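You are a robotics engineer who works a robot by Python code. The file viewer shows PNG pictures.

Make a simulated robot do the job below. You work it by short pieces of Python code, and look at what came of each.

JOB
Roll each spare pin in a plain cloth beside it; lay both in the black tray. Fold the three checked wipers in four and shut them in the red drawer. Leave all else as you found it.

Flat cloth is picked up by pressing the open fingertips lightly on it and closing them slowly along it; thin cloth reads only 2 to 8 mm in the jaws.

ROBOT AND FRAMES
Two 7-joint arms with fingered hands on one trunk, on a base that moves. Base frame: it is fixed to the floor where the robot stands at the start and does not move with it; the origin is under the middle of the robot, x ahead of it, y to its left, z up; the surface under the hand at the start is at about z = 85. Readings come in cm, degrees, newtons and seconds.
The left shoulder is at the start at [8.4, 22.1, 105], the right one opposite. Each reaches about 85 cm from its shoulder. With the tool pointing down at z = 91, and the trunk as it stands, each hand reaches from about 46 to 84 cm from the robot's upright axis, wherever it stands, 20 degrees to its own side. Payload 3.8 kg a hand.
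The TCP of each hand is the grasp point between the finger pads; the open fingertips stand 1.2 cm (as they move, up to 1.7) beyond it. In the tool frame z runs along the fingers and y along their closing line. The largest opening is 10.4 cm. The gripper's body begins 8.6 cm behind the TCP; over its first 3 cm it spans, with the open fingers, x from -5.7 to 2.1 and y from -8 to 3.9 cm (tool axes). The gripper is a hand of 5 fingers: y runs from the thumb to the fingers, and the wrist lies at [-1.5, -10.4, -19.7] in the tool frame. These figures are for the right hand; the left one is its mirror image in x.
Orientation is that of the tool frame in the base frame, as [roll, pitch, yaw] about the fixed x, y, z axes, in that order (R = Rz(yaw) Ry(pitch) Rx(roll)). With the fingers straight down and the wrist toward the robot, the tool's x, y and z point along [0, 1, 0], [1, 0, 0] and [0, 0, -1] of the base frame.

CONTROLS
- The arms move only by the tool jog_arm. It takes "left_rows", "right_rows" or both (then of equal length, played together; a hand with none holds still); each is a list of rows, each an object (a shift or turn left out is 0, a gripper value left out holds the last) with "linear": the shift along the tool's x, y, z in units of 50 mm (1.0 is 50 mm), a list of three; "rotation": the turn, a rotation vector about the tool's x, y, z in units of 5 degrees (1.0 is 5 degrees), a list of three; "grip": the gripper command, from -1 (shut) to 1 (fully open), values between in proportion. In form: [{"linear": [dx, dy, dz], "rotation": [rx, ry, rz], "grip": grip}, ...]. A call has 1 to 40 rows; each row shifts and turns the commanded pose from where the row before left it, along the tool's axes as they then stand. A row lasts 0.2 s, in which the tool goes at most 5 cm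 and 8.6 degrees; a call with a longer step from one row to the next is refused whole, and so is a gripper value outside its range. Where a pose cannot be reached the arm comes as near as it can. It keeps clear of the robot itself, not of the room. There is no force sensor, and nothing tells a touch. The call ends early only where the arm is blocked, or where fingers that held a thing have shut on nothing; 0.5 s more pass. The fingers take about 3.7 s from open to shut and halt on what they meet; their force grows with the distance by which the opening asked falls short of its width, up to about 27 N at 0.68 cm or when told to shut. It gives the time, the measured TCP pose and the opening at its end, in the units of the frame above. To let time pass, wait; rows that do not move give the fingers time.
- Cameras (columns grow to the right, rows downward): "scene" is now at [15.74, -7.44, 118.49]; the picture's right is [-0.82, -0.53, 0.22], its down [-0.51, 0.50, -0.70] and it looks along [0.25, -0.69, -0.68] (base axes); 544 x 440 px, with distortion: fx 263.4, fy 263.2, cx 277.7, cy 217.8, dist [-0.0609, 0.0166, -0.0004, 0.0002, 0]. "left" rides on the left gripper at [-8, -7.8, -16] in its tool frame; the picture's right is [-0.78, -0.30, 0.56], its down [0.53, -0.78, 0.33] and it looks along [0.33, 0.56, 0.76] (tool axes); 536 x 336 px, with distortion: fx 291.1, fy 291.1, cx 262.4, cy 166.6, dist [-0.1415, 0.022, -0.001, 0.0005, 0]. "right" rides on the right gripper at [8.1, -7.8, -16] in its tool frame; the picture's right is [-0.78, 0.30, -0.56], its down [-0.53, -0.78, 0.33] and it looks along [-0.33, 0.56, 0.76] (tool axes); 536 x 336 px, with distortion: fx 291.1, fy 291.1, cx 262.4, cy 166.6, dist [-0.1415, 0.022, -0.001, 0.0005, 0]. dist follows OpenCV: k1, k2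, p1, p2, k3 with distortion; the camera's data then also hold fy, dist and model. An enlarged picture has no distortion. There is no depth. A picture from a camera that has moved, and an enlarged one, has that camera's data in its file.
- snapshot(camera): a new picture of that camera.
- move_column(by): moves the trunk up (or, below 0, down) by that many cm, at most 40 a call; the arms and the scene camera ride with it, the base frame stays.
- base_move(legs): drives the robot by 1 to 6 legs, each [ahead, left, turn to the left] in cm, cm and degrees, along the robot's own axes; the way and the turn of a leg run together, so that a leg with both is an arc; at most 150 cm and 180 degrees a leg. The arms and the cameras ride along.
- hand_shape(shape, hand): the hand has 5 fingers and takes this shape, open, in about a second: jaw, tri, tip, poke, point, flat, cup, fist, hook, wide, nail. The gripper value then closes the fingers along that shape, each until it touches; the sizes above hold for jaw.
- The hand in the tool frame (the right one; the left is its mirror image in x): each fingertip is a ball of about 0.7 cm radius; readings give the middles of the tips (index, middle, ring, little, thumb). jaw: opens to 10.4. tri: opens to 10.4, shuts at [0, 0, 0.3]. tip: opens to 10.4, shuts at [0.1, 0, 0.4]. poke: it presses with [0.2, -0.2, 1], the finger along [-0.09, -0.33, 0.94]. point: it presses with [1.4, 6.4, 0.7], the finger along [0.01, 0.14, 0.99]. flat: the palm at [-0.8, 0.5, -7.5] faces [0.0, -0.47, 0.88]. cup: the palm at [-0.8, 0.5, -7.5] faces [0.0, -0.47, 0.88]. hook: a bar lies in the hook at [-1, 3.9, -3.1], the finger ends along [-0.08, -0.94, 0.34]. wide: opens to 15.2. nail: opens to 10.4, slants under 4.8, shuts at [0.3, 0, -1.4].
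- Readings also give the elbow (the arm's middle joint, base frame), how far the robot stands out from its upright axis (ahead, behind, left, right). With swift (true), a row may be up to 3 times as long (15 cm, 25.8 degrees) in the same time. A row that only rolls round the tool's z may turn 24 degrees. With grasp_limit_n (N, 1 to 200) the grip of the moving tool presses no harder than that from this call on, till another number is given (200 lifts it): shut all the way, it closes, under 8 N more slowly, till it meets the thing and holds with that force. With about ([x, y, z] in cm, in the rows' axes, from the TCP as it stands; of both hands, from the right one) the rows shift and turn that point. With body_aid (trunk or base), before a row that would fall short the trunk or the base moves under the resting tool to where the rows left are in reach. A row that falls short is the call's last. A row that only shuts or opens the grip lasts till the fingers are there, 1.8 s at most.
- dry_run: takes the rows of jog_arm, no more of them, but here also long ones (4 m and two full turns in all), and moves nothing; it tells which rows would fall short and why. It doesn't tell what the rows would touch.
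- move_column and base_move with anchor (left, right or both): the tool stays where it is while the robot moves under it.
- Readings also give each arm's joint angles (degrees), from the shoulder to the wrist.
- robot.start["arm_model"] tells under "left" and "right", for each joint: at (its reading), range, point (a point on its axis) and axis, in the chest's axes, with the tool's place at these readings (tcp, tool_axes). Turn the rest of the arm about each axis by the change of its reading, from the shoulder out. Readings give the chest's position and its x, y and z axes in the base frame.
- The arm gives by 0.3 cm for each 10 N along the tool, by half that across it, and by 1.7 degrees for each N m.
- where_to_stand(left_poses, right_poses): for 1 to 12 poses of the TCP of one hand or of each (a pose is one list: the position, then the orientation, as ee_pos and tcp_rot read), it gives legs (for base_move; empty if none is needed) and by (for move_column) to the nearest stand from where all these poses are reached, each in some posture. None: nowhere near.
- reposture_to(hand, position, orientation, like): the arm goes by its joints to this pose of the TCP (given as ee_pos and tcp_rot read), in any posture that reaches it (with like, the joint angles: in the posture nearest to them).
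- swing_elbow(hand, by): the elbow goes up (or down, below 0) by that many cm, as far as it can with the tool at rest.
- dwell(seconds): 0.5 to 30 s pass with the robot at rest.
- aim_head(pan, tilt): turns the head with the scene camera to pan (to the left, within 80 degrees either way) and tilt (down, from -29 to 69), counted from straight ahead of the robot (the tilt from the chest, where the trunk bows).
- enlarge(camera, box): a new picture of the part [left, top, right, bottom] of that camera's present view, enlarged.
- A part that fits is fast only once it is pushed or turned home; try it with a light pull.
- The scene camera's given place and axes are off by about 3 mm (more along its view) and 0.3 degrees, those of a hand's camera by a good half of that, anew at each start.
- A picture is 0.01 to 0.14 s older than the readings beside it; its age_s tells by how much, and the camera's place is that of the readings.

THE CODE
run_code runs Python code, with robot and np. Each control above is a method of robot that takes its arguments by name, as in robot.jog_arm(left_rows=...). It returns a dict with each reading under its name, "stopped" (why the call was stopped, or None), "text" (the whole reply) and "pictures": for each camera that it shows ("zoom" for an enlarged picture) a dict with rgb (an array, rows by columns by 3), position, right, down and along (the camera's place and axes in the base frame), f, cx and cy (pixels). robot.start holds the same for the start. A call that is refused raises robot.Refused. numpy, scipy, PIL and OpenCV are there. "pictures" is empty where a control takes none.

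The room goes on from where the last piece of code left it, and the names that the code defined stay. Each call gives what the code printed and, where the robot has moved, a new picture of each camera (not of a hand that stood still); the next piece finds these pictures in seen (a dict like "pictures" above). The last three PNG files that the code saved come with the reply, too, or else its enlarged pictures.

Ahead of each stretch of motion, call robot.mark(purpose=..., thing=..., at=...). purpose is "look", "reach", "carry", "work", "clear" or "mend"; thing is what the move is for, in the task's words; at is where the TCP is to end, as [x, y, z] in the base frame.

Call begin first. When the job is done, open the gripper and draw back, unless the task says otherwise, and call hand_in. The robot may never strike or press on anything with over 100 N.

Request:
begin()

```text
The code runs in /workdir/runs/start0.
t: 0.0
left_ee_pos: [59.53, -1.59, 95.74]
left_tcp_rot: [-179.9, -0.1, 89.5]
left_opening: 10.37
left_shape: jaw
left_fingertips: [[-0.63, 5.8, 0.28], [1.11, 5.94, 0.39], [2.84, 6.0, 0.03], [4.39, 5.7, -1.89], [-0.01, -5.85, 0.23]]
left_joint angles: [99.9, 17.3, -66.8, 91.6, 50.2, -97.1, 62.8]
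left_elbow: [37.01, 28.19, 103.59]
right_ee_pos: [37.33, -47.21, 96.28]
right_tcp_rot: [180.0, 0.0, 90.1]
right_opening: 10.37
right_shape: jaw
right_fingertips: [[0.59, 5.77, 0.28], [-1.15, 5.96, 0.47], [-2.81, 5.9, -0.01], [-4.29, 5.69, -1.93], [-0.03, -5.85, 0.21]]
right_joint angles: [-4.0, 56.3, 64.0, 124.6, 76.8, -102.7, 3.6]
right_elbow: [5.0, -47.9, 91.4]
trunk travel left (down, up): [-14.0, 31.7]
robot x, y, heading: [0.39, -0.18, 0.0]
stands out: [67.0, 32.0, 36.0, 54.0]
chest position: [4.53, -0.01, 105.98]
chest axes: [[0.9659, 0.0001, -0.259], [0.0, 1.0, 0.0001], [0.259, -0.0001, 0.9659]]
head pan, tilt: [-58.3, 36.4]
at 0 s; pictures: scene, right, left
```

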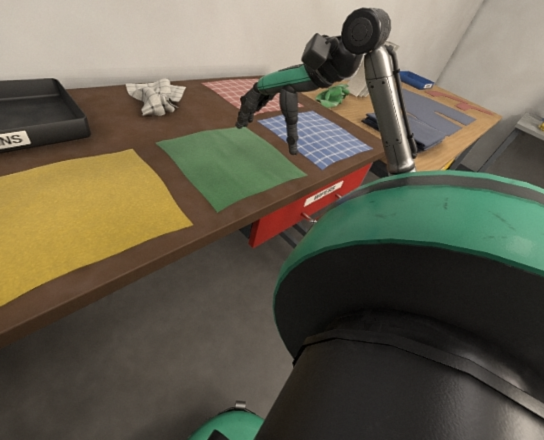

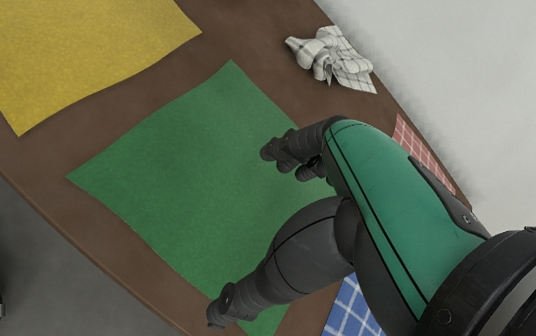

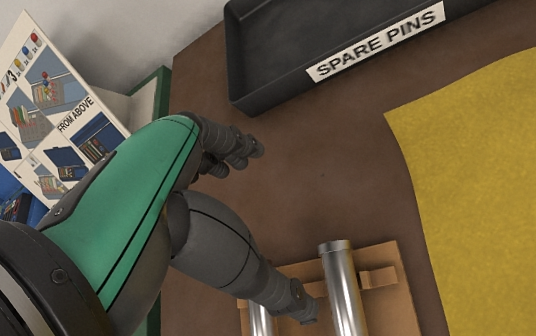

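```python
import numpy as np, cv2, json
from PIL import Image
print(robot.start.keys())
print(json.dumps(robot.start['arm_model'],default=str)[:3000])
def save(p,name): Image.fromarray(p['rgb']).save(name)
P={}
for k,v in robot.start['pictures'].items():
    P['start_'+k]=v
    print(k,{a:b for a,b in v.items() if a!='rgb'})
robot.mark(purpose="look",thing="the bench",at=[59.5,-1.6,95.7])
r=robot.aim_head(pan=-15,tilt=36)
print(r['text'])
P['s1']=r['pictures']['scene']
```

```text
dict_keys(['stopped', 'text', 't', 'left_ee_pos', 'left_tcp_rot', 'left_opening', 'left_shape', 'left_fingertips', 'left_joint angles', 'left_elbow', 'right_ee_pos', 'right_tcp_rot', 'right_opening', 'right_shape', 'right_fingertips', 'right_joint angles', 'right_elbow', 'trunk travel left (down, up)', 'robot x, y, heading', 'stands out', 'chest position', 'chest axes', 'head pan, tilt', 'pictures', 'arm_model'])
{"left": {"at": [99.87, 17.31, -66.76, 91.62, 50.18, -97.13, 62.79], "range": [[-66.0, 170.0], [-23.0, 147.0], [-147.0, 147.0], [2.0, 144.0], [-164.0, 164.0], [-115.0, 115.0], [-172.0, 172.0]], "point": [[3.96, 15.22, 0.02], [3.96, 22.12, 0.02], [12.2, 24.73, 1.45], [32.03, 28.22, 6.09], [36.66, 19.73, 11.14], [40.56, -0.01, 20.75], [44.89, -0.03, 17.36]], "axis": [[0.0, -1.0, 0.0001], [-0.1717, 0.0001, 0.9851], [-0.9405, -0.2976, -0.1639], [0.2735, -0.3768, -0.885], [-0.175, 0.8852, -0.431], [-0.5514, -0.4508, -0.702], [-0.7877, 0.004, 0.6161]], "slides": [false, false, false, false, false, false, false], "tcp": [55.74, -1.57, 4.39], "tool_axes": [[0.0077, 1.0, 0.0033], [0.966, -0.0083, 0.2583], [0.2583, 0.0012, -0.9661]]}, "right": {"at": [-3.99, 56.34, 64.0, 124.59, 76.75, -102.75, 3.6], "range": [[-66.0, 170.0], [-23.0, 147.0], [-147.0, 147.0], [2.0, 144.0], [-164.0, 164.0], [-115.0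, 115.0], [-172.0, 172.0]], "point": [[3.96, -15.2, 0.02], [3.96, -22.1, 0.02], [3.63, -29.39, -4.82], [4.29, -47.88, -14.0], [9.47, -50.09, -4.67], [18.94, -48.69, 15.48], [23.28, -48.69, 12.09]], "axis": [[0.0, -1.0, 0.0001], [-0.9976, 0.0, 0.0694], [-0.0385, -0.8324, -0.5528], [-0.8713, -0.2429, 0.4264], [0.4246, 0.0625, 0.9032], [0.0398, -0.9979, 0.0504], [0.7885, 0.0004, -0.615]], "slides": [false, false, false, false, false, false, false], "tcp": [34.15, -47.19, -0.86], "tool_axes": [[-0.0013, 1.0, -0.0009], [0.9657, 0.0015, 0.2596], [0.2596, -0.0005, -0.9657]]}}
scene {'position': array([ 15.74,  -7.44, 118.49]), 'right': array([-0.822 , -0.5252,  0.2204]), 'down': array([-0.5093,  0.5047, -0.697 ]), 'along': array([ 0.2548, -0.6852, -0.6823]), 'f': 263.4, 'cx': 277.7, 'cy': 217.8, 'fy': 263.2, 'dist': array([-0.0609,  0.0166, -0.0004,  0.0002,  0.    ]), 'model': 'radial', 'age_s': 0.042}
right {'position': array([ 29.56, -39.17, 112.27]), 'right': array([ 0.2972, -0.7752,  0.5574]), 'down': array([-0.7758, -0.5364, -0.3322]), 'along': array([ 0.5565, -0.3337, -0.7608]), 'f': 291.1, 'cx': 262.4, 'cy': 166.6, 'fy': 291.1, 'dist': array([-0.1415,  0.022 , -0.001 ,  0.0005,  0.    ]), 'model': 'radial', 'age_s': 0.024}
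left {'position': array([ 51.69,  -9.48, 111.81]), 'right': array([-0.3029, -0.7731, -0.5574]), 'down': array([-0.7729,  0.5414, -0.3309]), 'along': array([ 0.5575,  0.3306, -0.7615]), 'f': 291.1, 'cx': 262.4, 'cy': 166.6, 'fy': 291.1, 'dist': array([-0.1415,  0.022 , -0.001 ,  0.0005,  0.    ]), 'model': 'radial', 'age_s': 0.041}
t: 1.5
left_ee_pos: [59.53, -1.59, 95.74]
left_tcp_rot: [-179.9, -0.1, 89.5]
left_opening: 10.37
left_shape: jaw
left_fingertips: [[-0.63, 5.8, 0.28], [1.11, 5.94, 0.39], [2.84, 6.0, 0.03], [4.39, 5.7, -1.89], [-0.01, -5.85, 0.23]]
left_joint angles: [99.9, 17.3, -66.8, 91.6, 50.2, -97.1, 62.8]
left_elbow: [37.01, 28.19, 103.59]
right_ee_pos: [37.33, -47.21, 96.28]
right_tcp_rot: [180.0, 0.0, 90.1]
right_opening: 10.37
right_shape: jaw
right_fingertips: [[0.59, 5.77, 0.28], [-1.15, 5.96, 0.47], [-2.81, 5.9, -0.01], [-4.29, 5.69, -1.93], [-0.03, -5.85, 0.21]]
right_joint angles: [-4.0, 56.3, 64.0, 124.6, 76.8, -102.7, 3.6]
right_elbow: [5.11, -47.89, 91.41]
trunk travel left (down, up): [-14.0, 31.7]
robot x, y, heading: [0.39, -0.18, 0.0]
stands out: [67.0, 32.0, 36.0, 54.0]
chest position: [4.53, -0.01, 105.98]
chest axes: [[0.9659, 0.0001, -0.259], [0.0, 1.0, 0.0001], [0.259, -0.0001, 0.9659]]
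head pan, tilt: [-15.1, 35.9]
Traceback (most recent call last):
  File "code1", line 14, in <module>
    P['s1']=r['pictures']['scene']
            ~~~~~~~~~~~~~^^^^^^^^^
KeyError: 'scene'
at 2 s; pictures: scene
```

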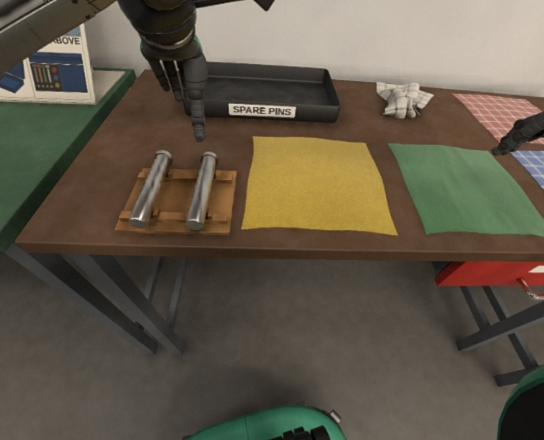

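```python
P['s1']=seen['scene']
print({a:b for a,b in P['s1'].items() if a!='rgb'})
r=robot.enlarge(camera='scene',box=[100,120,270,250]); P['z_pins']=r['pictures']['zoom']; save(P['z_pins'],'a.png')
print({a:b for a,b in P['z_pins'].items() if a!='rgb'},P['z_pins']['rgb'].shape)
r=robot.enlarge(camera='scene',box=[170,40,400,160]); P['z_tray']=r['pictures']['zoom']; save(P['z_tray'],'b.png')
r=robot.enlarge(camera='scene',box=[360,60,544,220]); P['z_w']=r['pictures']['zoom']; save(P['z_w'],'c.png')
```

```text
{'position': array([ 19.49,  -2.29, 117.55]), 'right': array([-0.251 , -0.9656,  0.0672]), 'down': array([-0.7571,  0.1526, -0.6352]), 'along': array([ 0.6032, -0.2103, -0.7694]), 'f': 263.4, 'cx': 277.7, 'cy': 217.8, 'fy': 263.2, 'dist': array([-0.0609,  0.0166, -0.0004,  0.0002,  0.    ]), 'model': 'radial', 'age_s': 0.042}
{'position': array([ 19.49,  -2.29, 117.55]), 'right': array([-0.251 , -0.9656,  0.0672]), 'down': array([-0.7571,  0.1526, -0.6352]), 'along': array([ 0.6032, -0.2103, -0.7694]), 'f': 814.7, 'cx': 567.8, 'cy': 325.7, 'age_s': 0.042} (442, 544, 3)
at 2 s; pictures: a.png, b.png, c.png
```

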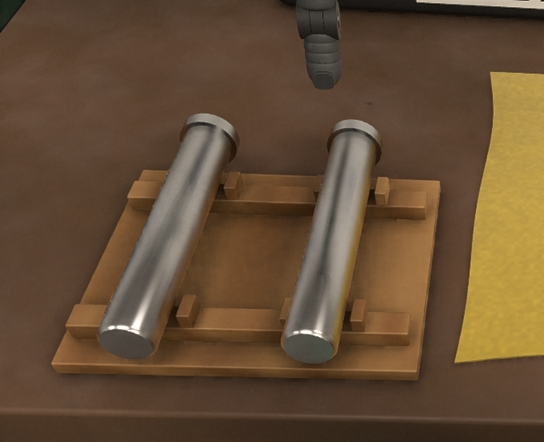

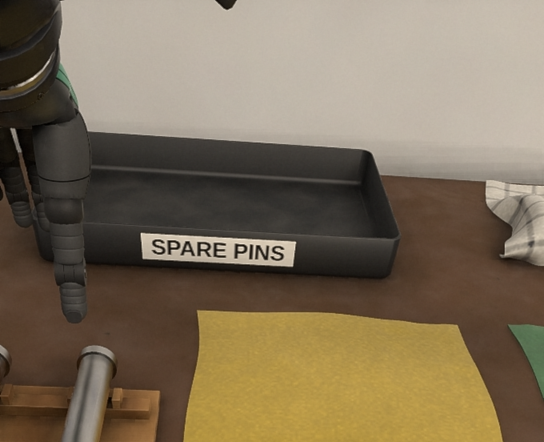

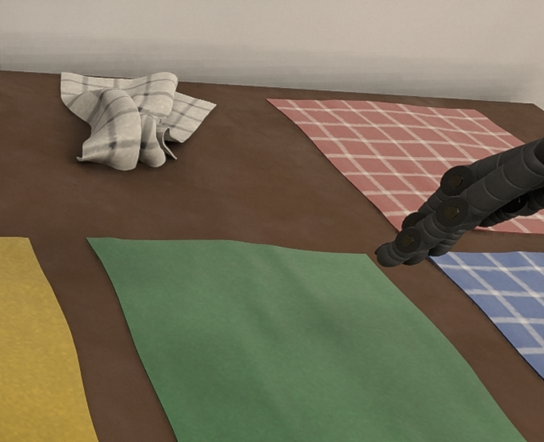

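```python
from scipy.spatial.transform import Rotation as Rot, Slerp
def Kd(p):
    K=np.array([[p['f'],0,p['cx']],[0,p.get('fy',p['f']),p['cy']],[0,0,1.]])
    d=np.array(p.get('dist',np.zeros(5)),float)
    return K,d
def Rc(p): return np.array([p['right'],p['down'],p['along']],float).T
def ray(p,u,v):
    K,d=Kd(p)
    x=cv2.undistortPointsIter(np.array([[[u,v]]],float),K,d,None,None,(3,100,1e-9))[0,0]
    r=Rc(p)@np.array([x[0],x[1],1]); return r/np.linalg.norm(r)
def hit(p,u,v,z=85.):
    r=ray(p,u,v); o=np.array(p['position']); return o+r*(z-o[2])/r[2]
def proj(p,X):
    X=np.asarray(X,float); sh=X.shape[:-1]
    c=(X.reshape(-1,3)-p['position'])@Rc(p)
    K,d=Kd(p)
    x=c[:,0]/c[:,2]; y=c[:,1]/c[:,2]; r2=x*x+y*y
    k=1+d[0]*r2+d[1]*r2*r2
    xd=x*k+2*d[2]*x*y+d[3]*(r2+2*x*x); yd=y*k+d[2]*(r2+2*y*y)+2*d[3]*x*y
    uv=np.stack([K[0,0]*xd+K[0,2],K[1,1]*yd+K[1,2]],-1)
    uv[(c[:,2]<=0)|(r2>3)]=-1e4
    return uv.reshape(*sh,2)
def tri(obs):
    A=np.zeros((3,3)); b=np.zeros(3)
    for p,u,v in obs:
        r=ray(p,u,v); M=np.eye(3)-np.outer(r,r); A+=M; b+=M@p['position']
    X=np.linalg.solve(A,b)
    return X,[np.round(proj(p,X)-[u,v],1) for p,u,v in obs]
def top(p,x0,x1,y0,y1,z=85.,s=8,grid=5,name=None):
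    # image: up = +x, left = +y
    xs=x1-np.arange(int((x1-x0)*s))/s; ys=y1-np.arange(int((y1-y0)*s))/s
    X,Y=np.meshgrid(xs,ys,indexing='ij')
    uv=proj(p,np.stack([X,Y,np.full_like(X,z)],-1)).astype(np.float32)
    im=cv2.remap(np.ascontiguousarray(p['rgb']),uv[...,0],uv[...,1],cv2.INTER_CUBIC)
    if grid:
        ov=im.copy()
        for x in np.arange(np.ceil(x0/grid)*grid,x1,grid):
            r=int(round((x1-x)*s)); cv2.line(ov,(0,r),(im.shape[1],r),(255,255,255),1)
        for y in np.arange(np.ceil(y0/grid)*grid,y1,grid):
            c=int(round((y1-y)*s)); cv2.line(ov,(c,0),(c,im.shape[0]),(255,255,255),1)
        im=cv2.addWeighted(ov,.25,im,.75,0)
        for x in np.arange(np.ceil(x0/grid)*grid,x1,grid):
            r=int(round((x1-x)*s)); cv2.putText(im,'%d'%x,(0,r+4),0,.38,(0,255,255),1)
        for y in np.arange(np.ceil(y0/grid)*grid,y1,grid):
            c=int(round((y1-y)*s)); cv2.putText(im,'%d'%y,(c-12,10),0,.38,(0,255,255),1)
    if name: Image.fromarray(im).save(name)
    return im
top(P['s1'],15,90,-100,30,name='a.png')
top(P['start_scene'],5,90,-120,10,name='b.png')
top(P['start_right'],15,90,-100,0,name='c.png')
# table height by triangulating cloth corners
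print(tri([(P['s1'],397,235),(P['start_scene'],193,225),(P['start_right'],19,136)]))
print(tri([(P['s1'],388,143),(P['start_scene'],156,142),(P['start_right'],231,59)]))
print(tri([(P['s1'],426,234),(P['start_scene'],218,212),(P['start_right'],66,177)]))
print(tri([(P['s1'],253,136),(P['start_left'],384,113)]))
```

```text
(array([ 37.68841016, -29.12913127,  84.99637294]), [array([0.3, 0.3]), array([-0.1,  0.2]), array([ 0.4, -0.8])])
(array([ 61.08582914, -40.96763045,  85.18588537]), [array([ 0.2, -0.4]), array([-0.4, -0.2]), array([-0.5,  0.9])])
(array([ 36.87198088, -34.33179429,  84.9279329 ]), [array([0.7, 0.1]), array([-0.1,  0.5]), array([ 0.5, -1.1])])
(array([ 68.18098486, -12.09392217,  84.9544276 ]), [array([1.8, 0.1]), array([-3.6,  1.7])])
at 2 s; pictures: a.png, b.png, c.png
```

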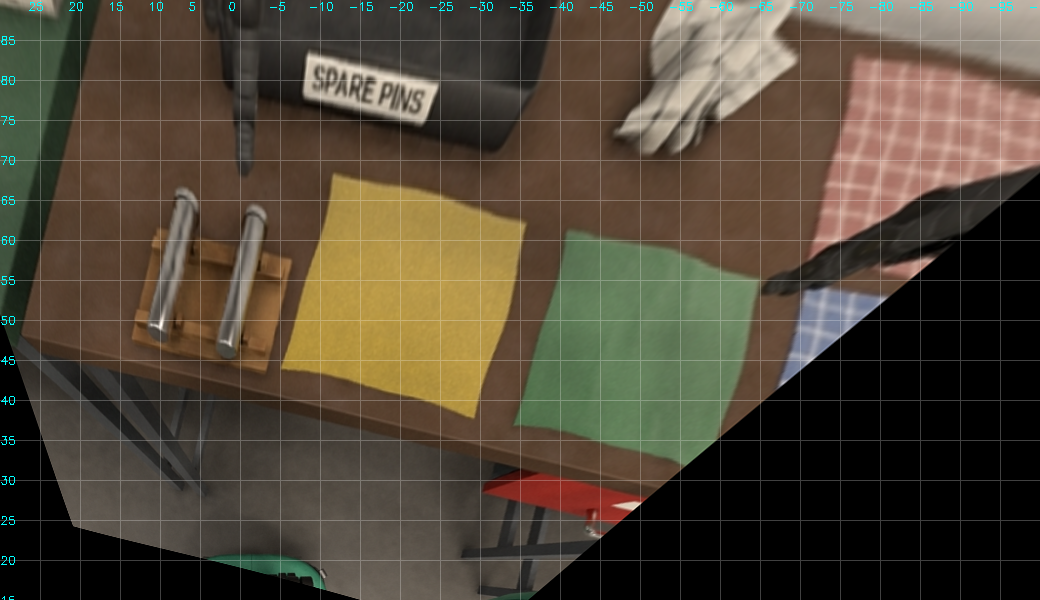

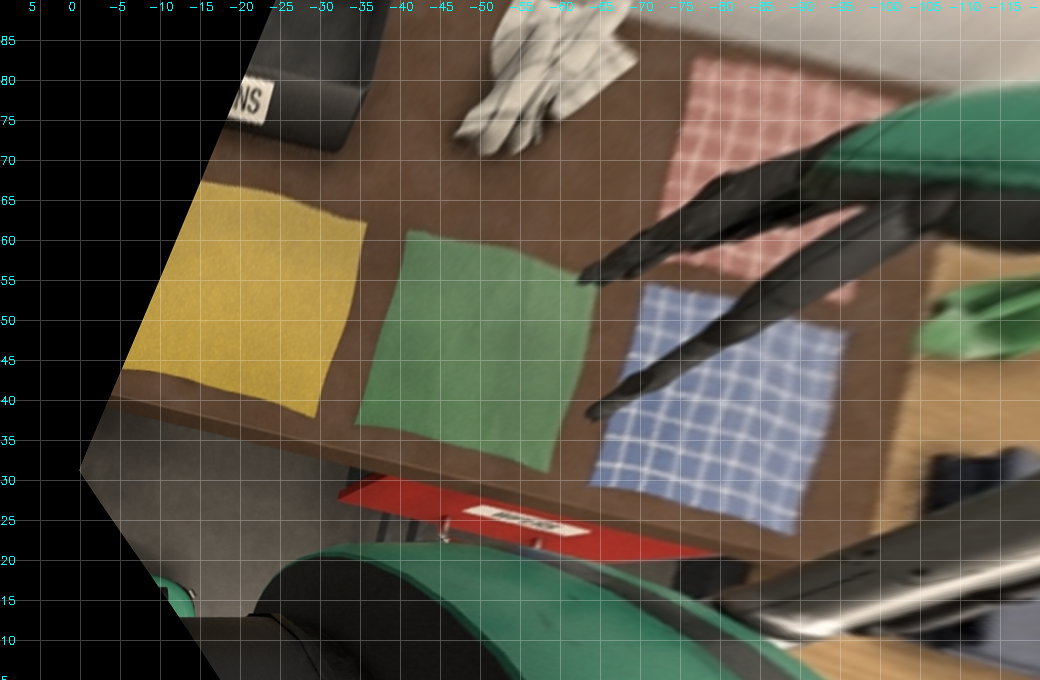

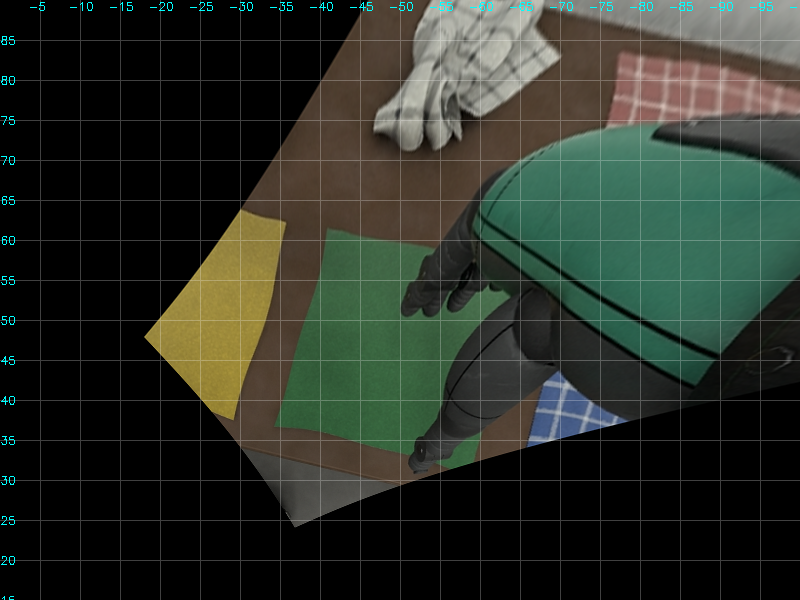

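```python
r=robot.enlarge(camera='scene',box=[0,200,272,300]); pa=r['pictures']['zoom']; save(pa,'a.png')
r=robot.enlarge(camera='scene',box=[400,200,544,320]); pb=r['pictures']['zoom']; save(pb,'b.png')
r=robot.enlarge(camera='scene',box=[365,65,445,130]); pc=r['pictures']['zoom']; P['z_white']=pc; save(pc,'c.png')
im=cv2.cvtColor(P['s1']['rgb'],cv2.COLOR_RGB2GRAY).astype(float)
for u in (40,100,160,260,340,420,480,530):
    print(u,np.round(im[238:266,u-3:u+4].mean(1)).astype(int))
```

```text
40 [66 66 66 68 72 58 50 49 48 48 47 47 47 48 45 41 40 39 39 39 38 38 39 41
 44 48 52 55]
100 [75 75 75 74 76 82 82 69 59 58 58 56 57 56 55 56 51 40 39 39 39 38 37 37
 38 38 39 41]
160 [56 58 60 62 62 61 64 74 68 52 48 49 49 48 48 48 49 49 41 37 37 35 34 34
 33 32 32 31]
260 [70 70 69 68 68 67 67 67 67 73 73 52 41 40 41 41 42 42 42 42 47 53 54 54
 55 55 55 54]
340 [67 68 69 69 69 69 69 69 69 68 70 80 75 56 50 51 51 52 51 50 50 53 63 65
 65 65 67 67]
420 [74 73 72 72 71 72 70 69 70 70 69 70 77 80 62 53 53 53 53 54 55 54 52 47
 46 48 48 47]
480 [71 69 68 69 69 71 72 72 72 73 71 72 73 81 77 58 56 57 57 57 58 57 58 63
 68 69 69 68]
530 [70 74 77 78 79 79 80 79 78 78 78 78 77 79 85 72 59 58 58 57 56 54 53 60
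 71 73 74 75]
at 2 s; pictures: a.png, b.png, c.png
```

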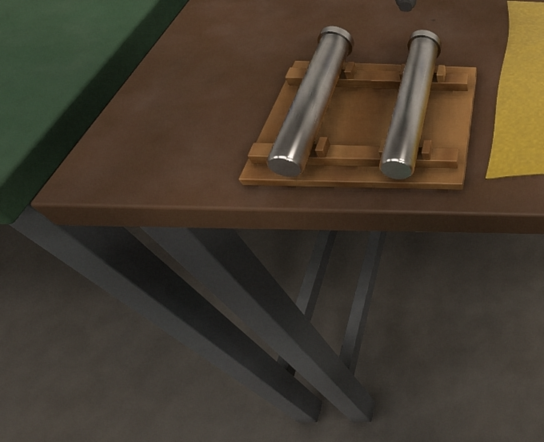

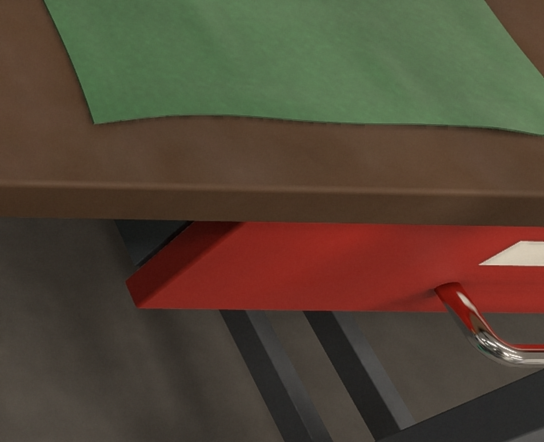

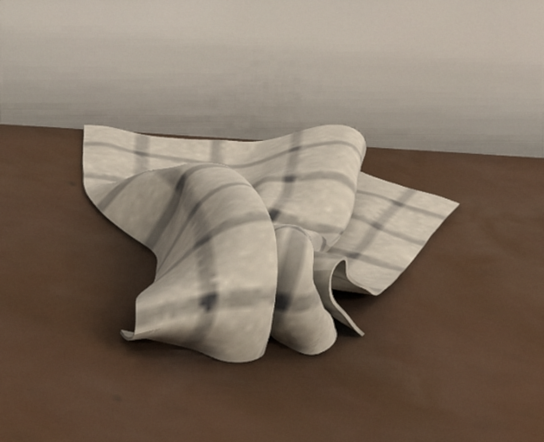

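```python
pts=np.array([hit(P['s1'],u,v,84.9) for u,v in [(40,242),(100,243.5),(160,245.4),(260,247.6),(340,249.3),(420,250.6),(480,251.4),(530,252)]])
print(pts.round(2))
a,b=np.polyfit(pts[:,1],pts[:,0],1); TH=-np.arctan(a); print(np.degrees(TH),b*np.cos(TH))
RT=Rot.from_euler('z',TH).as_matrix()  # table->base
def B(t): return np.asarray(t,float)@RT.T
def T(b): return np.asarray(b,float)@RT
def tp(p):
    q=dict(p)
    for k in ('position','right','down','along'): q[k]=T(p[k])
    return q
for k in list(P): P[k]=tp(P[k])
np.set_printoptions(precision=2,suppress=True,linewidth=160)
top(P['s1'],30,105,-85,45,name='a.png')
top(P['start_scene'],30,105,-100,10,name='b.png')
save(P['start_left'],'c.png')
Image.open('c.png').crop((200,200,470,336)).resize((1080,544),Image.BICUBIC).save('c.png')
```

```text
[[ 47.49  23.79  84.9 ]
 [ 45.51  15.3   84.9 ]
 [ 43.44   6.86  84.9 ]
 [ 40.11  -7.23  84.9 ]
 [ 37.3  -18.87  84.9 ]
 [ 34.31 -31.28  84.9 ]
 [ 31.89 -41.32  84.9 ]
 [ 29.77 -50.2   84.9 ]]
-13.487966048653416 40.66151484038214
at 2 s; pictures: a.png, b.png, c.png
```

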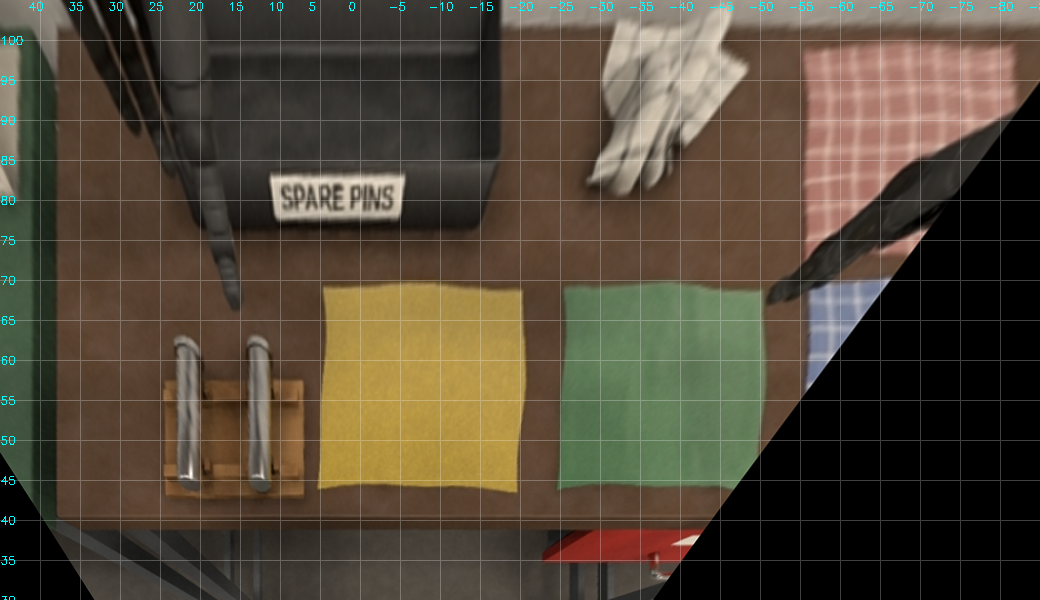

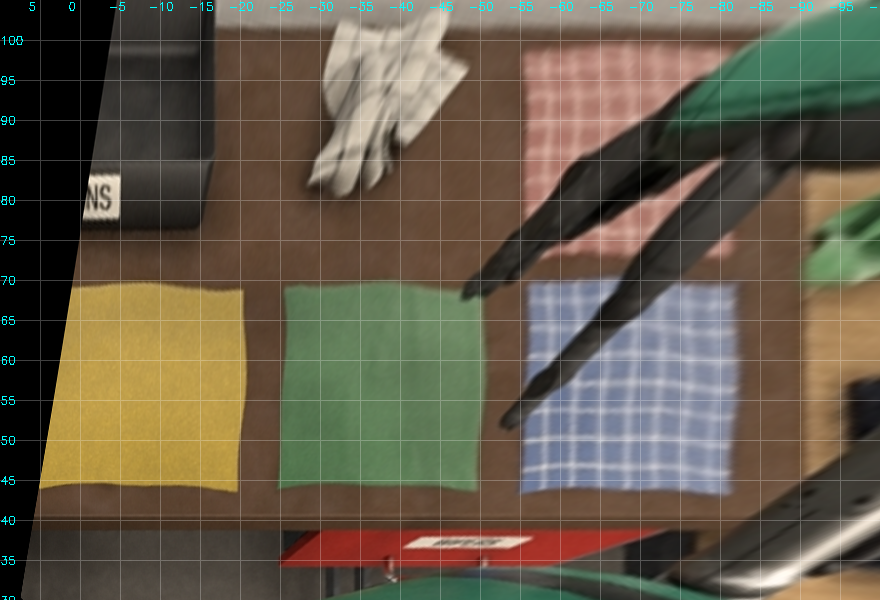

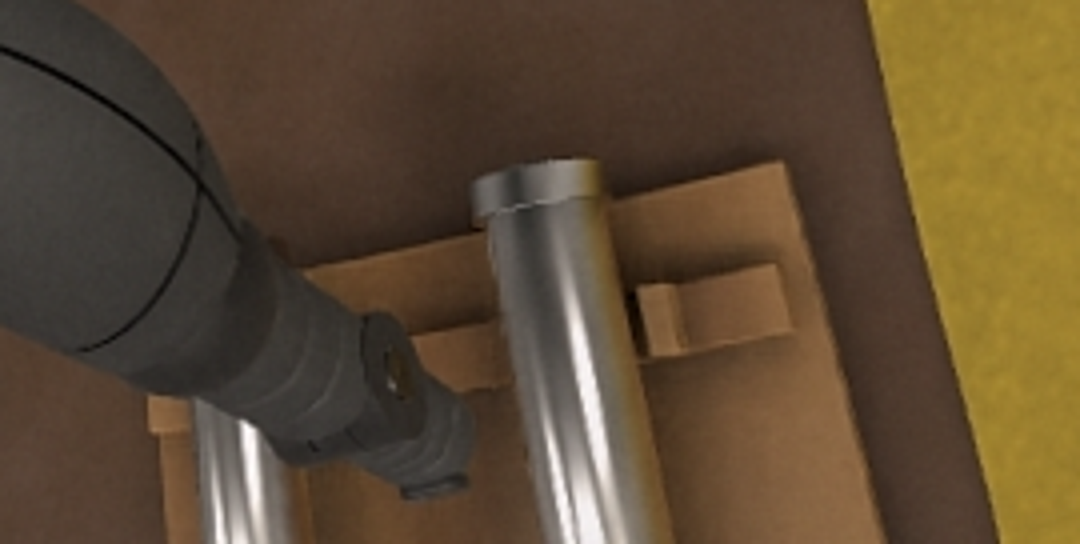

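```python
r=robot.enlarge(camera='left',box=[230,220,430,336]); zl=tp(r['pictures']['zoom']); save(zl,'a.png')
print(zl['rgb'].shape)
print(tri([(P['z_pins'],355,143),(P['start_left'],334.5,247)]))
for z in (87.5,88,88.5):
  print(z,'R near end',hit(P['z_pins'],310,347,z),'L near end',hit(P['z_pins'],127,343,z),'R head',hit(P['z_pins'],355,143,z),'L head',hit(P['z_pins'],210,137,z))
  print(' dia',np.linalg.norm(hit(P['z_pins'],284,347,z)-hit(P['z_pins'],337,348,z)),np.linalg.norm(hit(P['z_pins'],328,141,z)-hit(P['z_pins'],382,145,z)))
# tray
for nm,(u,v) in dict(fr_top=(397,238),br_top=(372,152),fr_bot=(388,277),fl_bot=(45,261),floor_br=(360,183)).items():
    print(nm,[hit(P['z_tray'],u,v,z) for z in (85,89,90)])
print(tri([(P['s1'],339,104.5),(P['start_scene'],85,120)]))
print(tri([(P['s1'],328,68.5),(P['start_scene'],56,79)]))
```

```text
(332, 536, 3)
(array([57.07, 11.42, 87.67]), [array([5.2, 1.6]), array([-3.4,  0.6])])
87.5 R near end [42.62 11.67 87.5 ] L near end [42.57 19.75 87.5 ] R head [57.42 11.79 87.5 ] L head [57.41 19.88 87.5 ]
 dia 2.374483750435521 3.0735187583070585
88 R near end [42.23 11.51 88.  ] L near end [42.19 19.46 88.  ] R head [56.79 11.63 88.  ] L head [56.78 19.58 88.  ]
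 dia 2.3349748693966617 3.022378679133894
88.5 R near end [41.85 11.36 88.5 ] L near end [41.81 19.17 88.5 ] R head [56.16 11.47 88.5 ] L head [56.15 19.29 88.5 ]
 dia 2.295465988357799 2.9712385999607327
fr_top [array([ 84.89, -17.21,  85.  ]), array([ 76.85, -14.81,  89.  ]), array([ 74.84, -14.21,  90.  ])]
br_top [array([108.81, -17.82,  85.  ]), array([ 97.83, -15.35,  89.  ]), array([ 95.09, -14.73,  90.  ])]
fr_bot [array([ 76.5 , -14.82,  85.  ]), array([ 69.49, -12.71,  89.  ]), array([ 67.74, -12.19,  90.  ])]
fl_bot [array([76.13, 19.97, 85.  ]), array([69.17, 17.8 , 89.  ]), array([67.43, 17.25, 90.  ])]
floor_br [array([ 98.65, -14.8 ,  85.  ]), array([ 88.92, -12.7 ,  89.  ]), array([ 86.49, -12.17,  90.  ])]
(array([ 76.51, -14.66,  89.05]), [array([-0.1,  1.8]), array([-0.9, -2. ])])
(array([ 95.77, -14.81,  89.87]), [array([-0.1,  0.7]), array([-0.4, -0.8])])
at 2 s; pictures: a.png
```

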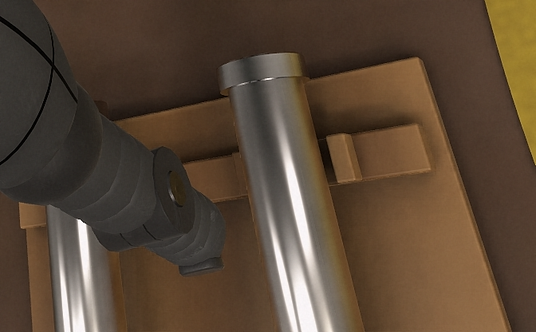

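```python
from scipy.optimize import least_squares
AM=robot.start['arm_model']
def fk(h,q,full=False):
    m=AM[h]; R=np.eye(3); t=np.zeros(3); pts=[]
    for i in range(7):
        a=np.array(m['axis'][i]); p=np.array(m['point'][i])
        pts.append(R@p+t)
        Ri=Rot.from_rotvec(a/np.linalg.norm(a)*np.radians(q[i]-m['at'][i])).as_matrix()
        t=R@(p-Ri@p)+t; R=R@Ri
    pos=R@np.array(m['tcp'])+t; Rt=R@np.array(m['tool_axes']).T
    return (pos,Rt,np.array(pts)) if full else (pos,Rt)
S=dict(robot.start)
def upd(r):
    for k,v in r.items():
        if k not in('pictures',): S[k]=v
    return r
def pose(h):
    return T(S[h+'_ee_pos']), RT.T@Rot.from_euler('xyz',S[h+'_tcp_rot'],degrees=True).as_matrix()
def chest(): return T(S['chest position']), RT.T@np.array(S['chest axes']).T
def ik(h,p,R,ch=None,q0=None):
    cp,cR=ch if ch is not None else chest()
    pl=cR.T@(np.array(p)-cp); Rl=cR.T@R
    lo,hi=np.array(AM[h]['range']).T
    q0=np.clip(np.array(S[h+'_joint angles'] if q0 is None else q0,float),lo+3,hi-3)
    mid=(lo+hi)/2
    def f(q):
        a,b=fk(h,q); return np.r_[a-pl,Rot.from_matrix(b.T@Rl).as_rotvec()*30,0.002*(q-q0),0.3*((q-mid)/(hi-lo)*2)**5]
    s=least_squares(f,q0,bounds=(lo+2,hi-2))
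    a,b,pts=fk(h,s.x,True)
    return s.x.round(0),round(float(np.linalg.norm(s.fun[:6])),2),(cR@pts[3]+cp).round(0)
R0=np.array([[0,1,0],[1,0,0],[0,0,-1.]]).T
def ori(yaw=0,tilt=0,side=0):
    # yaw: tool y turned left from bench +x; tilt>0: fingers point forward (wrist low, toward the thumb side)
    return Rot.from_euler('z',yaw,degrees=True).as_matrix()@R0@Rot.from_euler('x',-tilt,degrees=True).as_matrix()@Rot.from_euler('y',side,degrees=True).as_matrix()
print(ori(0,28)@np.array([0,-.47,.88]))
def g_of(w): return float(np.clip(2*w/10.4-1,-1,1))
def robot_xy():
    x,y,h=S['robot x, y, heading']; return np.r_[T([x,y,0])[:2],h-np.degrees(TH)]
def st():
    print('t',S['t'],'stop',S.get('stopped'),'base',robot_xy(),'chest',chest()[0])
    for h in('left','right'):
        p,R=pose(h); print(h,p,'y',R[:,1],'z',R[:,2],'open',S[h+'_opening'],'q',S[h+'_joint angles'])
def tips(h):
    p,R=pose(h); return np.array(S[h+'_fingertips'])@R.T+p
st()
# trial IK for a raised trunk
for dz in (0,12,20):
  ch=(np.array([2.,-8,106+dz]),Rot.from_euler('y',15,degrees=True).as_matrix())
  print('dz',dz)
  for h,p,R in [('left',[50,11.5,87],ori(-90)),('left',[53,-8,86.3],ori(0)),('left',[46,1,86],ori(-35)),('right',[46,-17,86],ori(35)),('right',[48,-8,90],ori(0,28)),('right',[66,-8,90],ori(0,28)),('left',[82,2,88],ori(0,10)),('left',[90,2,88],ori(0,20)),('right',[55,-8,89],ori(0,-35))]:
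    print(' ',h,p,ik(h,p,R,ch,q0=[50,30,-60*(1 if h=='left' else -1),90,50*(1 if h=='left' else 1),-70,30*(1 if h=='left' else 0)]))
```

```text
[-0.  0. -1.]
t 0.0 stop None base [ 0.42 -0.08 13.49] chest [  4.41   1.05 105.98]
left [58.26 12.34 95.74] y [ 0.97  0.22 -0.  ] z [-0.  0. -1.] open 10.37 q [99.9, 17.3, -66.8, 91.6, 50.2, -97.1, 62.8]
right [ 47.31 -37.2   96.28] y [0.97 0.23 0.  ] z [ 0.  0. -1.] open 10.37 q [-4.0, 56.3, 64.0, 124.6, 76.8, -102.7, 3.6]
dz 0
  left [50, 11.5, 87] (array([ 74.,  53., -45.,  95., 103., -88., -53.]), 0.0, array([23., 36., 97.]))
  left [53, -8, 86.3] (array([ 94.,  26., -77., 106.,  47., -91.,  74.]), 0.0, array([ 33.,  24., 100.]))
  left [46, 1, 86] (array([ 70.,  51., -51., 127.,  60., -78.,  30.]), 0.0, array([23., 35., 95.]))
  right [46, -17, 86] (array([ 53.,  38., -33., 127.,  51., -91.,  21.]), 0.0, array([ 23., -47.,  88.]))
  right [48, -8, 90] (array([ 34.,  -0., -44., 131., -30., -93.,  32.]), 0.0, array([ 17., -28.,  78.]))
  right [66, -8, 90] (array([ 57.,   1., -36.,  94., -13., -76.,  37.]), 0.0, array([ 27., -29.,  85.]))
  left [82, 2, 88] (array([103.,  -4., -64.,  12.,  49., -47.,  20.]), 0.91, array([ 35.,   9., 105.]))
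  left [90, 2, 88] (array([ 99.,  -4., -63.,  11.,  40., -31.,  26.]), 5.61, array([ 35.,  10., 104.]))
  right [55, -8, 89] (array([ 101.,   10.,  -72.,   62.,   77., -102.,   50.]), 0.0, array([ 35., -32., 104.]))
dz 12
  left [50, 11.5, 87] (array([ 58.,  49., -42.,  92.,  94., -81., -62.]), 0.0, array([ 21.,  35., 103.]))
  left [53, -8, 86.3] (array([ 68.,  23., -68., 102.,  24., -87.,  67.]), 0.0, array([ 29.,  23., 101.]))
  left [46, 1, 86] (array([ 52.,  50., -54., 123.,  44., -66.,  27.]), 0.0, array([ 20.,  35., 102.]))
  right [46, -17, 86] (array([ 28.,  26., -24., 123.,  31., -83.,   4.]), 0.0, array([ 14., -42.,  91.]))
  right [48, -8, 90] (array([ 18.,   6., -44., 124., -37., -73.,  42.]), 0.0, array([ 10., -31.,  88.]))
  right [66, -8, 90] (array([ 45.,   0., -36.,  88., -23., -60.,  42.]), 0.0, array([ 22., -29.,  93.]))
  left [82, 2, 88] (array([ 92.,  -4., -67.,  11.,  46., -35.,  25.]), 1.86, array([ 34.,   9., 112.]))
  left [90, 2, 88] (array([ 90.,  -3., -73.,  11.,  37., -22.,  37.]), 7.14, array([ 34.,  10., 110.]))
  right [55, -8, 89] (array([  81.,    6.,  -58.,   62.,   53., -100.,   45.]), 0.0, array([ 33., -31., 106.]))
dz 20
  left [50, 11.5, 87] (array([ 51.,  45., -42.,  85.,  89., -76., -70.]), 0.0, array([ 21.,  33., 108.]))
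  left [53, -8, 86.3] (array([ 56.,  20., -65.,  95.,  12., -79.,  63.]), 0.0, array([ 25.,  22., 104.]))
  left [46, 1, 86] (array([ 45.,  48., -57., 115.,  35., -56.,  25.]), 0.0, array([ 18.,  34., 107.]))
  right [46, -17, 86] (array([ 17.,  18., -21., 116.,  23., -73.,  -7.]), 0.0, array([ 10., -38.,  97.]))
  right [48, -8, 90] (array([ 11.,   6., -42., 115., -44., -59.,  49.]), 0.0, array([  6., -31.,  96.]))
  right [66, -8, 90] (array([ 40.,  -1., -35.,  79., -30., -49.,  49.]), 0.0, array([ 20., -28., 100.]))
  left [82, 2, 88] (array([ 85.,  -4., -71.,  11.,  43., -28.,  31.]), 3.66, array([ 33.,   9., 116.]))
  left [90, 2, 88] (array([ 85.,  -3., -83.,  11.,  32., -16.,  52.]), 9.26, array([ 33.,  10., 115.]))
  right [55, -8, 89] (array([ 68.,  -1., -45.,  56.,  33., -96.,  36.]), 0.0, array([ 30., -28., 109.]))
at 2 s; pictures: none, as the robot has not moved
```

```python
def mark(purpose,thing,at): robot.mark(purpose=purpose,thing=thing,at=[float(round(v,1)) for v in B(at)])
def base_to(x,y,hd=0.,anchor=None):
    bx,by,bh=robot_xy(); d=np.array([x-bx,y-by]); phi=np.radians(hd-bh); a=np.radians(bh)
    d=np.array([[np.cos(a),np.sin(a)],[-np.sin(a),np.cos(a)]])@d
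    if abs(phi)>1e-3:
        M=np.array([[np.sin(phi),np.cos(phi)-1],[1-np.cos(phi),np.sin(phi)]])/phi; d=np.linalg.solve(M,d)
    kw={} if anchor is None else dict(anchor=anchor)
    return upd(robot.base_move(legs=[[float(d[0]),float(d[1]),float(np.degrees(phi))]],**kw))
def snap(c='scene'): return tp(robot.snapshot(camera=c)['pictures'][c])
def zoom(c,box,name=None):
    p=tp(robot.enlarge(camera=c,box=[int(b) for b in box])['pictures']['zoom'])
    if name: save(p,name)
    return p
def zoom_at(c,X,half,name=None,asp=0.8):
    p=snap(c); u,v=proj(p,np.array(X,float)); H,W=p['rgb'].shape[:2]
    hw=half; hh=half*H/W
    u=np.clip(u,hw,W-hw); v=np.clip(v,hh,H-hh)
    return zoom(c,[u-hw,v-hh,u+hw,v+hh],name)
mark('reach','spare pin',[50,11.5,87.2])
r=upd(robot.move_column(by=14)); st()
r=base_to(0,-6); st()
r=upd(robot.aim_head(pan=0,tilt=36)); st()
print(S['chest axes'],S['trunk travel left (down, up)'],S['stands out'])
P['s2']=snap(); top(P['s2'],30,105,-65,45,name='a.png')
```

```text
t 3.8 stop None base [ 0.42 -0.08 13.49] chest [ -0.48  -0.15 120.84]
left [ 58.28  12.34 109.59] y [ 0.97  0.23 -0.  ] z [-0. -0. -1.] open 10.37 q [75.8, 5.4, -48.1, 79.6, 28.5, -99.1, 45.9]
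right [ 47.39 -37.21 110.13] y [ 0.97  0.23 -0.  ] z [-0.  0. -1.] open 10.37 q [4.4, 54.1, 44.8, 118.8, 65.9, -104.4, 1.9]
t 5.5 stop None base [-0.62 -5.82  0.39] chest [ -1.08  -6.07 120.82]
left [ 59.02  -7.21 109.77] y [ 1. -0.  0.] z [ 0. -0. -1.] open 10.37 q [76.0, 5.4, -48.1, 79.5, 28.6, -99.1, 45.8]
right [ 37.15 -52.97 110.24] y [ 1.    0.01 -0.  ] z [-0.  0. -1.] open 10.37 q [4.5, 54.2, 44.9, 118.9, 66.0, -104.5, 1.9]
t 6.6 stop None base [-0.61 -5.79  0.49] chest [ -1.04  -5.91 120.85]
left [ 59.09  -7.03 109.75] y [ 1. -0.  0.] z [ 0. -0. -1.] open 10.37 q [76.0, 5.4, -48.1, 79.5, 28.6, -99.1, 45.8]
right [ 37.22 -52.82 110.27] y [ 1.    0.01 -0.  ] z [-0.  0. -1.] open 10.37 q [4.5, 54.2, 44.9, 118.9, 66.0, -104.5, 1.9]
[[0.9708, -0.2249, -0.0833], [0.2257, 0.9742, 0.0002], [0.0811, -0.019, 0.9965]] [-28.0, 17.6] [67.0, 35.0, 36.0, 53.0]
at 7 s; pictures: scene, right, left, a.png
```

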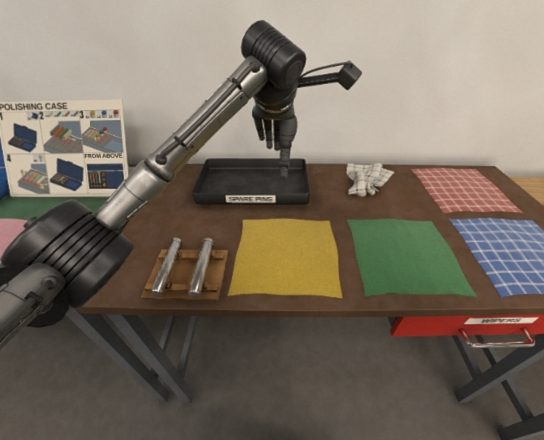

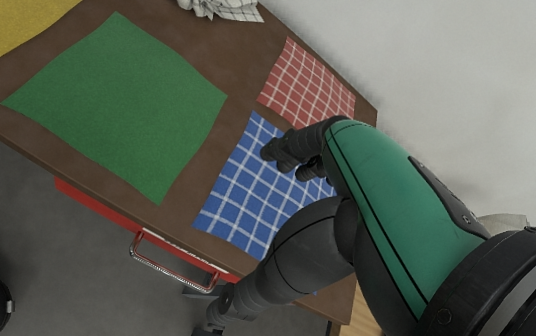

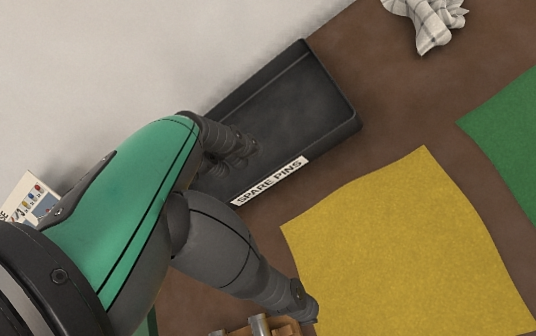

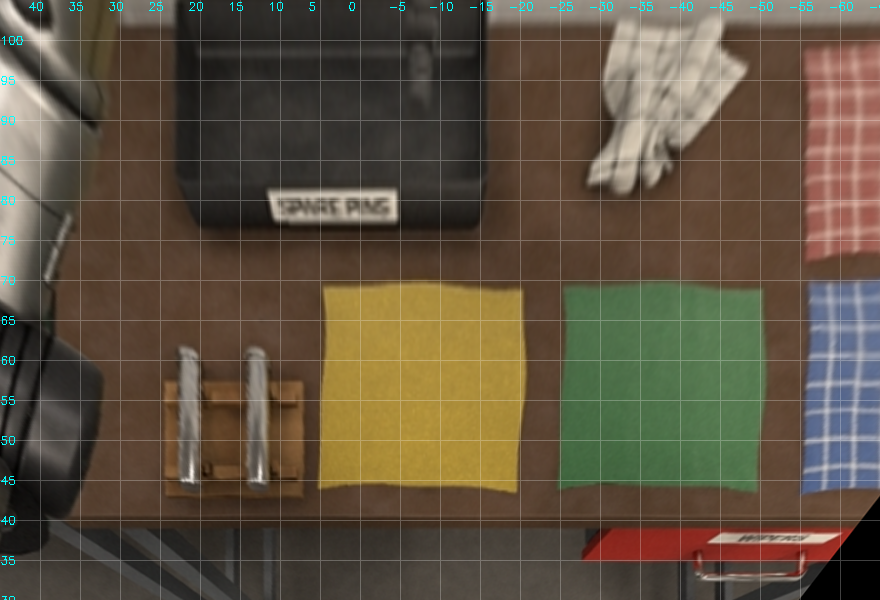

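```python
P['r2']=tp(seen['right']); P['l2']=tp(seen['left'])
P['z_pins2']=zoom('scene',[135,225,235,305],'a.png')
P['z_dr']=zoom('scene',[380,270,544,400],'b.png')
P['z_dr_r']=zoom('right',[30,150,290,320],'c.png')
```

```text
at 7 s; pictures: a.png, b.png, c.png
```

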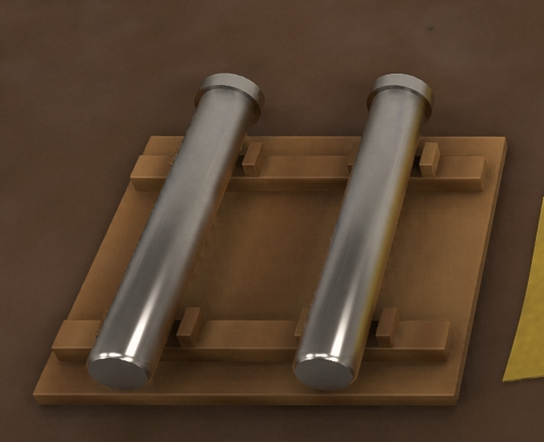

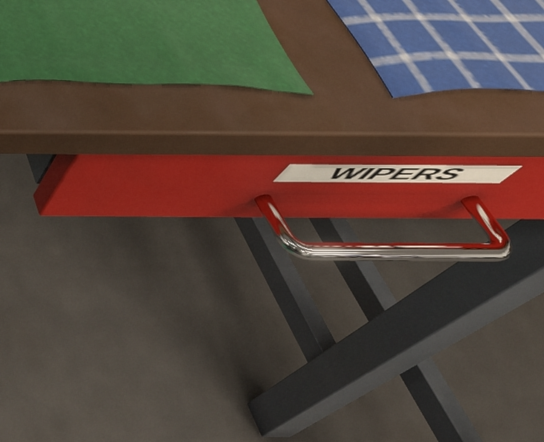

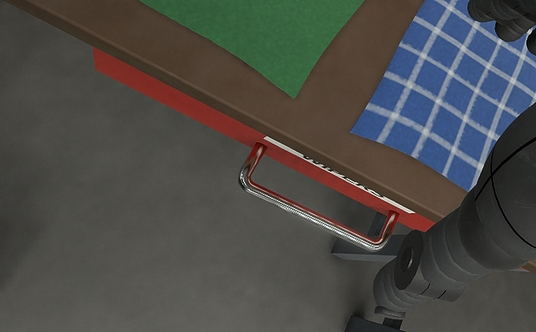

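```python
print('R near',tri([(P['z_pins'],310,347),(P['z_pins2'],324,374)]))
print('L near',tri([(P['z_pins'],127,343),(P['z_pins2'],119,373)]))
print('R head',tri([(P['z_pins'],355,143),(P['z_pins2'],400.5,100)]))
print('L head',tri([(P['z_pins'],210,137),(P['z_pins2'],229.5,100)]))
print('handle root L',tri([(P['z_dr'],262,201),(P['z_dr_r'],260,146)]))
print('handle root R',tri([(P['z_dr'],470,203),(P['z_dr_r'],393,213)]))
print('handle corner L',tri([(P['z_dr'],298,251),(P['z_dr_r'],245,186)]))
print('handle corner R',tri([(P['z_dr'],503,250),(P['z_dr_r'],378,245)]))
print('front bottom L',tri([(P['z_dr'],41,215),(P['z_dr_r'],95,70)]))
CMD={}
def plan(h,way,start=None,g0=None):
    """way: list of dict(p=,R=,w=opening,n=rows or v=cm/row). returns list of absolute (p,R,g)"""
    p,R=start if start is not None else pose(h)
    g=g0 if g0 is not None else CMD.get(h+'_g',1.0)
    out=[]
    for w in way:
        p1=np.array(w.get('p',p),float); R1=w.get('R',R); g1=w['g'] if 'g' in w else (g_of(w['w']) if 'w' in w else g)
        ang=np.degrees(np.linalg.norm(Rot.from_matrix(R.T@R1).as_rotvec()))
        n=w.get('n') or max(1,int(np.ceil(max(np.linalg.norm(p1-p)/w.get('v',3.5),ang/w.get('a',7.5))-1e-6)))
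        rv=Rot.from_matrix(R.T@R1).as_rotvec()
        for i in range(1,n+1):
            s=i/n; out.append((p+(p1-p)*s,R@Rot.from_rotvec(rv*s).as_matrix(),g1 if w.get('now') else g+(g1-g)*s))
        p,R,g=p1,R1,g1
    return out
def rows_of(start,seq):
    p,R=start; rows=[]
    for p1,R1,g in seq:
        rows.append(dict(linear=[float(v) for v in R.T@(p1-p)/5],rotation=[float(v) for v in np.degrees(Rot.from_matrix(R.T@R1).as_rotvec())/5],grip=float(np.clip(g,-1,1))))
        p,R=p1,R1
    return rows
def run(seqs,dry=False,starts=None,**kw):
    n=max(len(s) for s in seqs.values())
    seqs={h:s+[s[-1]]*(n-len(s)) for h,s in seqs.items()}
    rows={h:rows_of((starts or {}).get(h) or pose(h),s) for h,s in seqs.items()}
    if dry:
        r=robot.dry_run(**{h+'_rows':v[:40] for h,v in rows.items()}); print(n,'rows:',r['text'][:900]); return r
    for i in range(0,n,40):
        r=upd(robot.jog_arm(**{h+'_rows':v[i:i+40] for h,v in rows.items()},**kw))
        for h in seqs: CMD[h+'_g']=seqs[h][min(i+39,n-1)][2]; CMD[h]=seqs[h][min(i+39,n-1)][:2]
        if r['stopped']: print('STOPPED',r['stopped']); break
    for h in seqs:
        p,R=pose(h); print(h,'at',p,'err',p-seqs[h][-1][0],'rot err',np.degrees(Rot.from_matrix(R@seqs[h][-1][1].T).as_rotvec()),'open',S[h+'_opening'],'q',S[h+'_joint angles'])
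    return r
def go(left=None,right=None,dry=False,**kw):
    seqs={}
    if left: seqs['left']=plan('left',left)
    if right: seqs['right']=plan('right',right)
    return run(seqs,dry=dry,**kw)
go(left=[dict(p=[50.0,11.6,94],R=ori(-90),w=5.2),dict(p=[50,11.6,87.4])],dry=True)
```

```text
R near (array([41.9 , 11.37, 88.43]), [array([0.2, 0.1]), array([-0.3, -0.2])])
L near (array([42.03, 19.34, 88.21]), [array([ 0.1, -0. ]), array([-0.2, -0. ])])
R head (array([56.74, 11.6 , 88.03]), [array([0.3, 0.2]), array([-0.5, -0.2])])
L head (array([56.49, 19.44, 88.23]), [array([0.2, 0. ]), array([-0.3, -0. ])])
handle root L (array([ 41.5 , -50.77,  72.95]), [array([1.3, 1.5]), array([ 0.3, -1.2])])
handle root R (array([ 41.52, -67.08,  72.78]), [array([1.7, 1.4]), array([ 0.1, -1.1])])
handle corner L (array([ 37.66, -51.47,  72.93]), [array([2.5, 2.7]), array([ 0.4, -2.1])])
handle corner R (array([ 37.87, -66.74,  72.99]), [array([2.1, 1.6]), array([ 0. , -1.3])])
front bottom L (array([ 41.59, -34.41,  70.11]), [array([1. , 1.7]), array([ 0.5, -1.3])])
14 rows: every row is in reach
left fingertips at the last pose, as now bent (base frame): [[49.3, -5.9, 87.1], [51.0, -6.4, 87.0], [52.6, -6.9, 87.4], [54.1, -7.0, 89.3], [52.7, 5.3, 87.2]]
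at 7 s; pictures: scene
```

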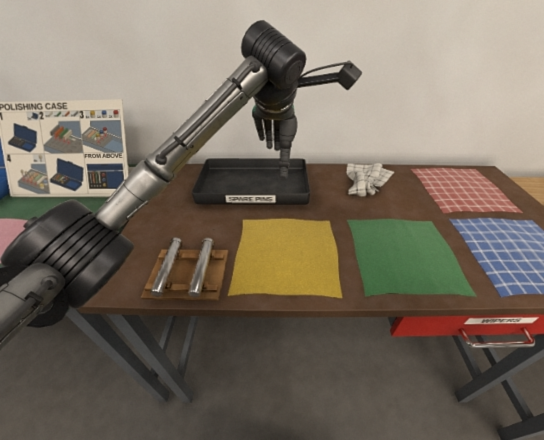

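```python
mark('reach','spare pin',[49.6,11.5,88.0])
r=go(left=[dict(p=[49.6,11.5,93],R=ori(-90),w=5.0)])
print(S['left_fingertips']); print(tips('left'))
zoom_at('scene',[50,11.5,90],50,'a.png')
```

```text
left at [49.54 11.5  92.99] err [-0.06  0.   -0.01] rot err [-0.3  -0.    0.19] open 5.0 q [50.3, 40.2, -37.4, 86.8, 88.2, -87.2, -60.3]
[[-0.66, 3.09, 0.37], [1.13, 3.13, 0.46], [2.7, 3.28, 0.04], [4.23, 4.31, -1.27], [-0.03, -3.24, 0.35]]
[[48.89  8.41 92.64]
 [50.68  8.37 92.55]
 [52.25  8.23 92.97]
 [53.79  7.21 94.28]
 [49.5  14.74 92.62]]
at 10 s; pictures: scene, left, a.png
```

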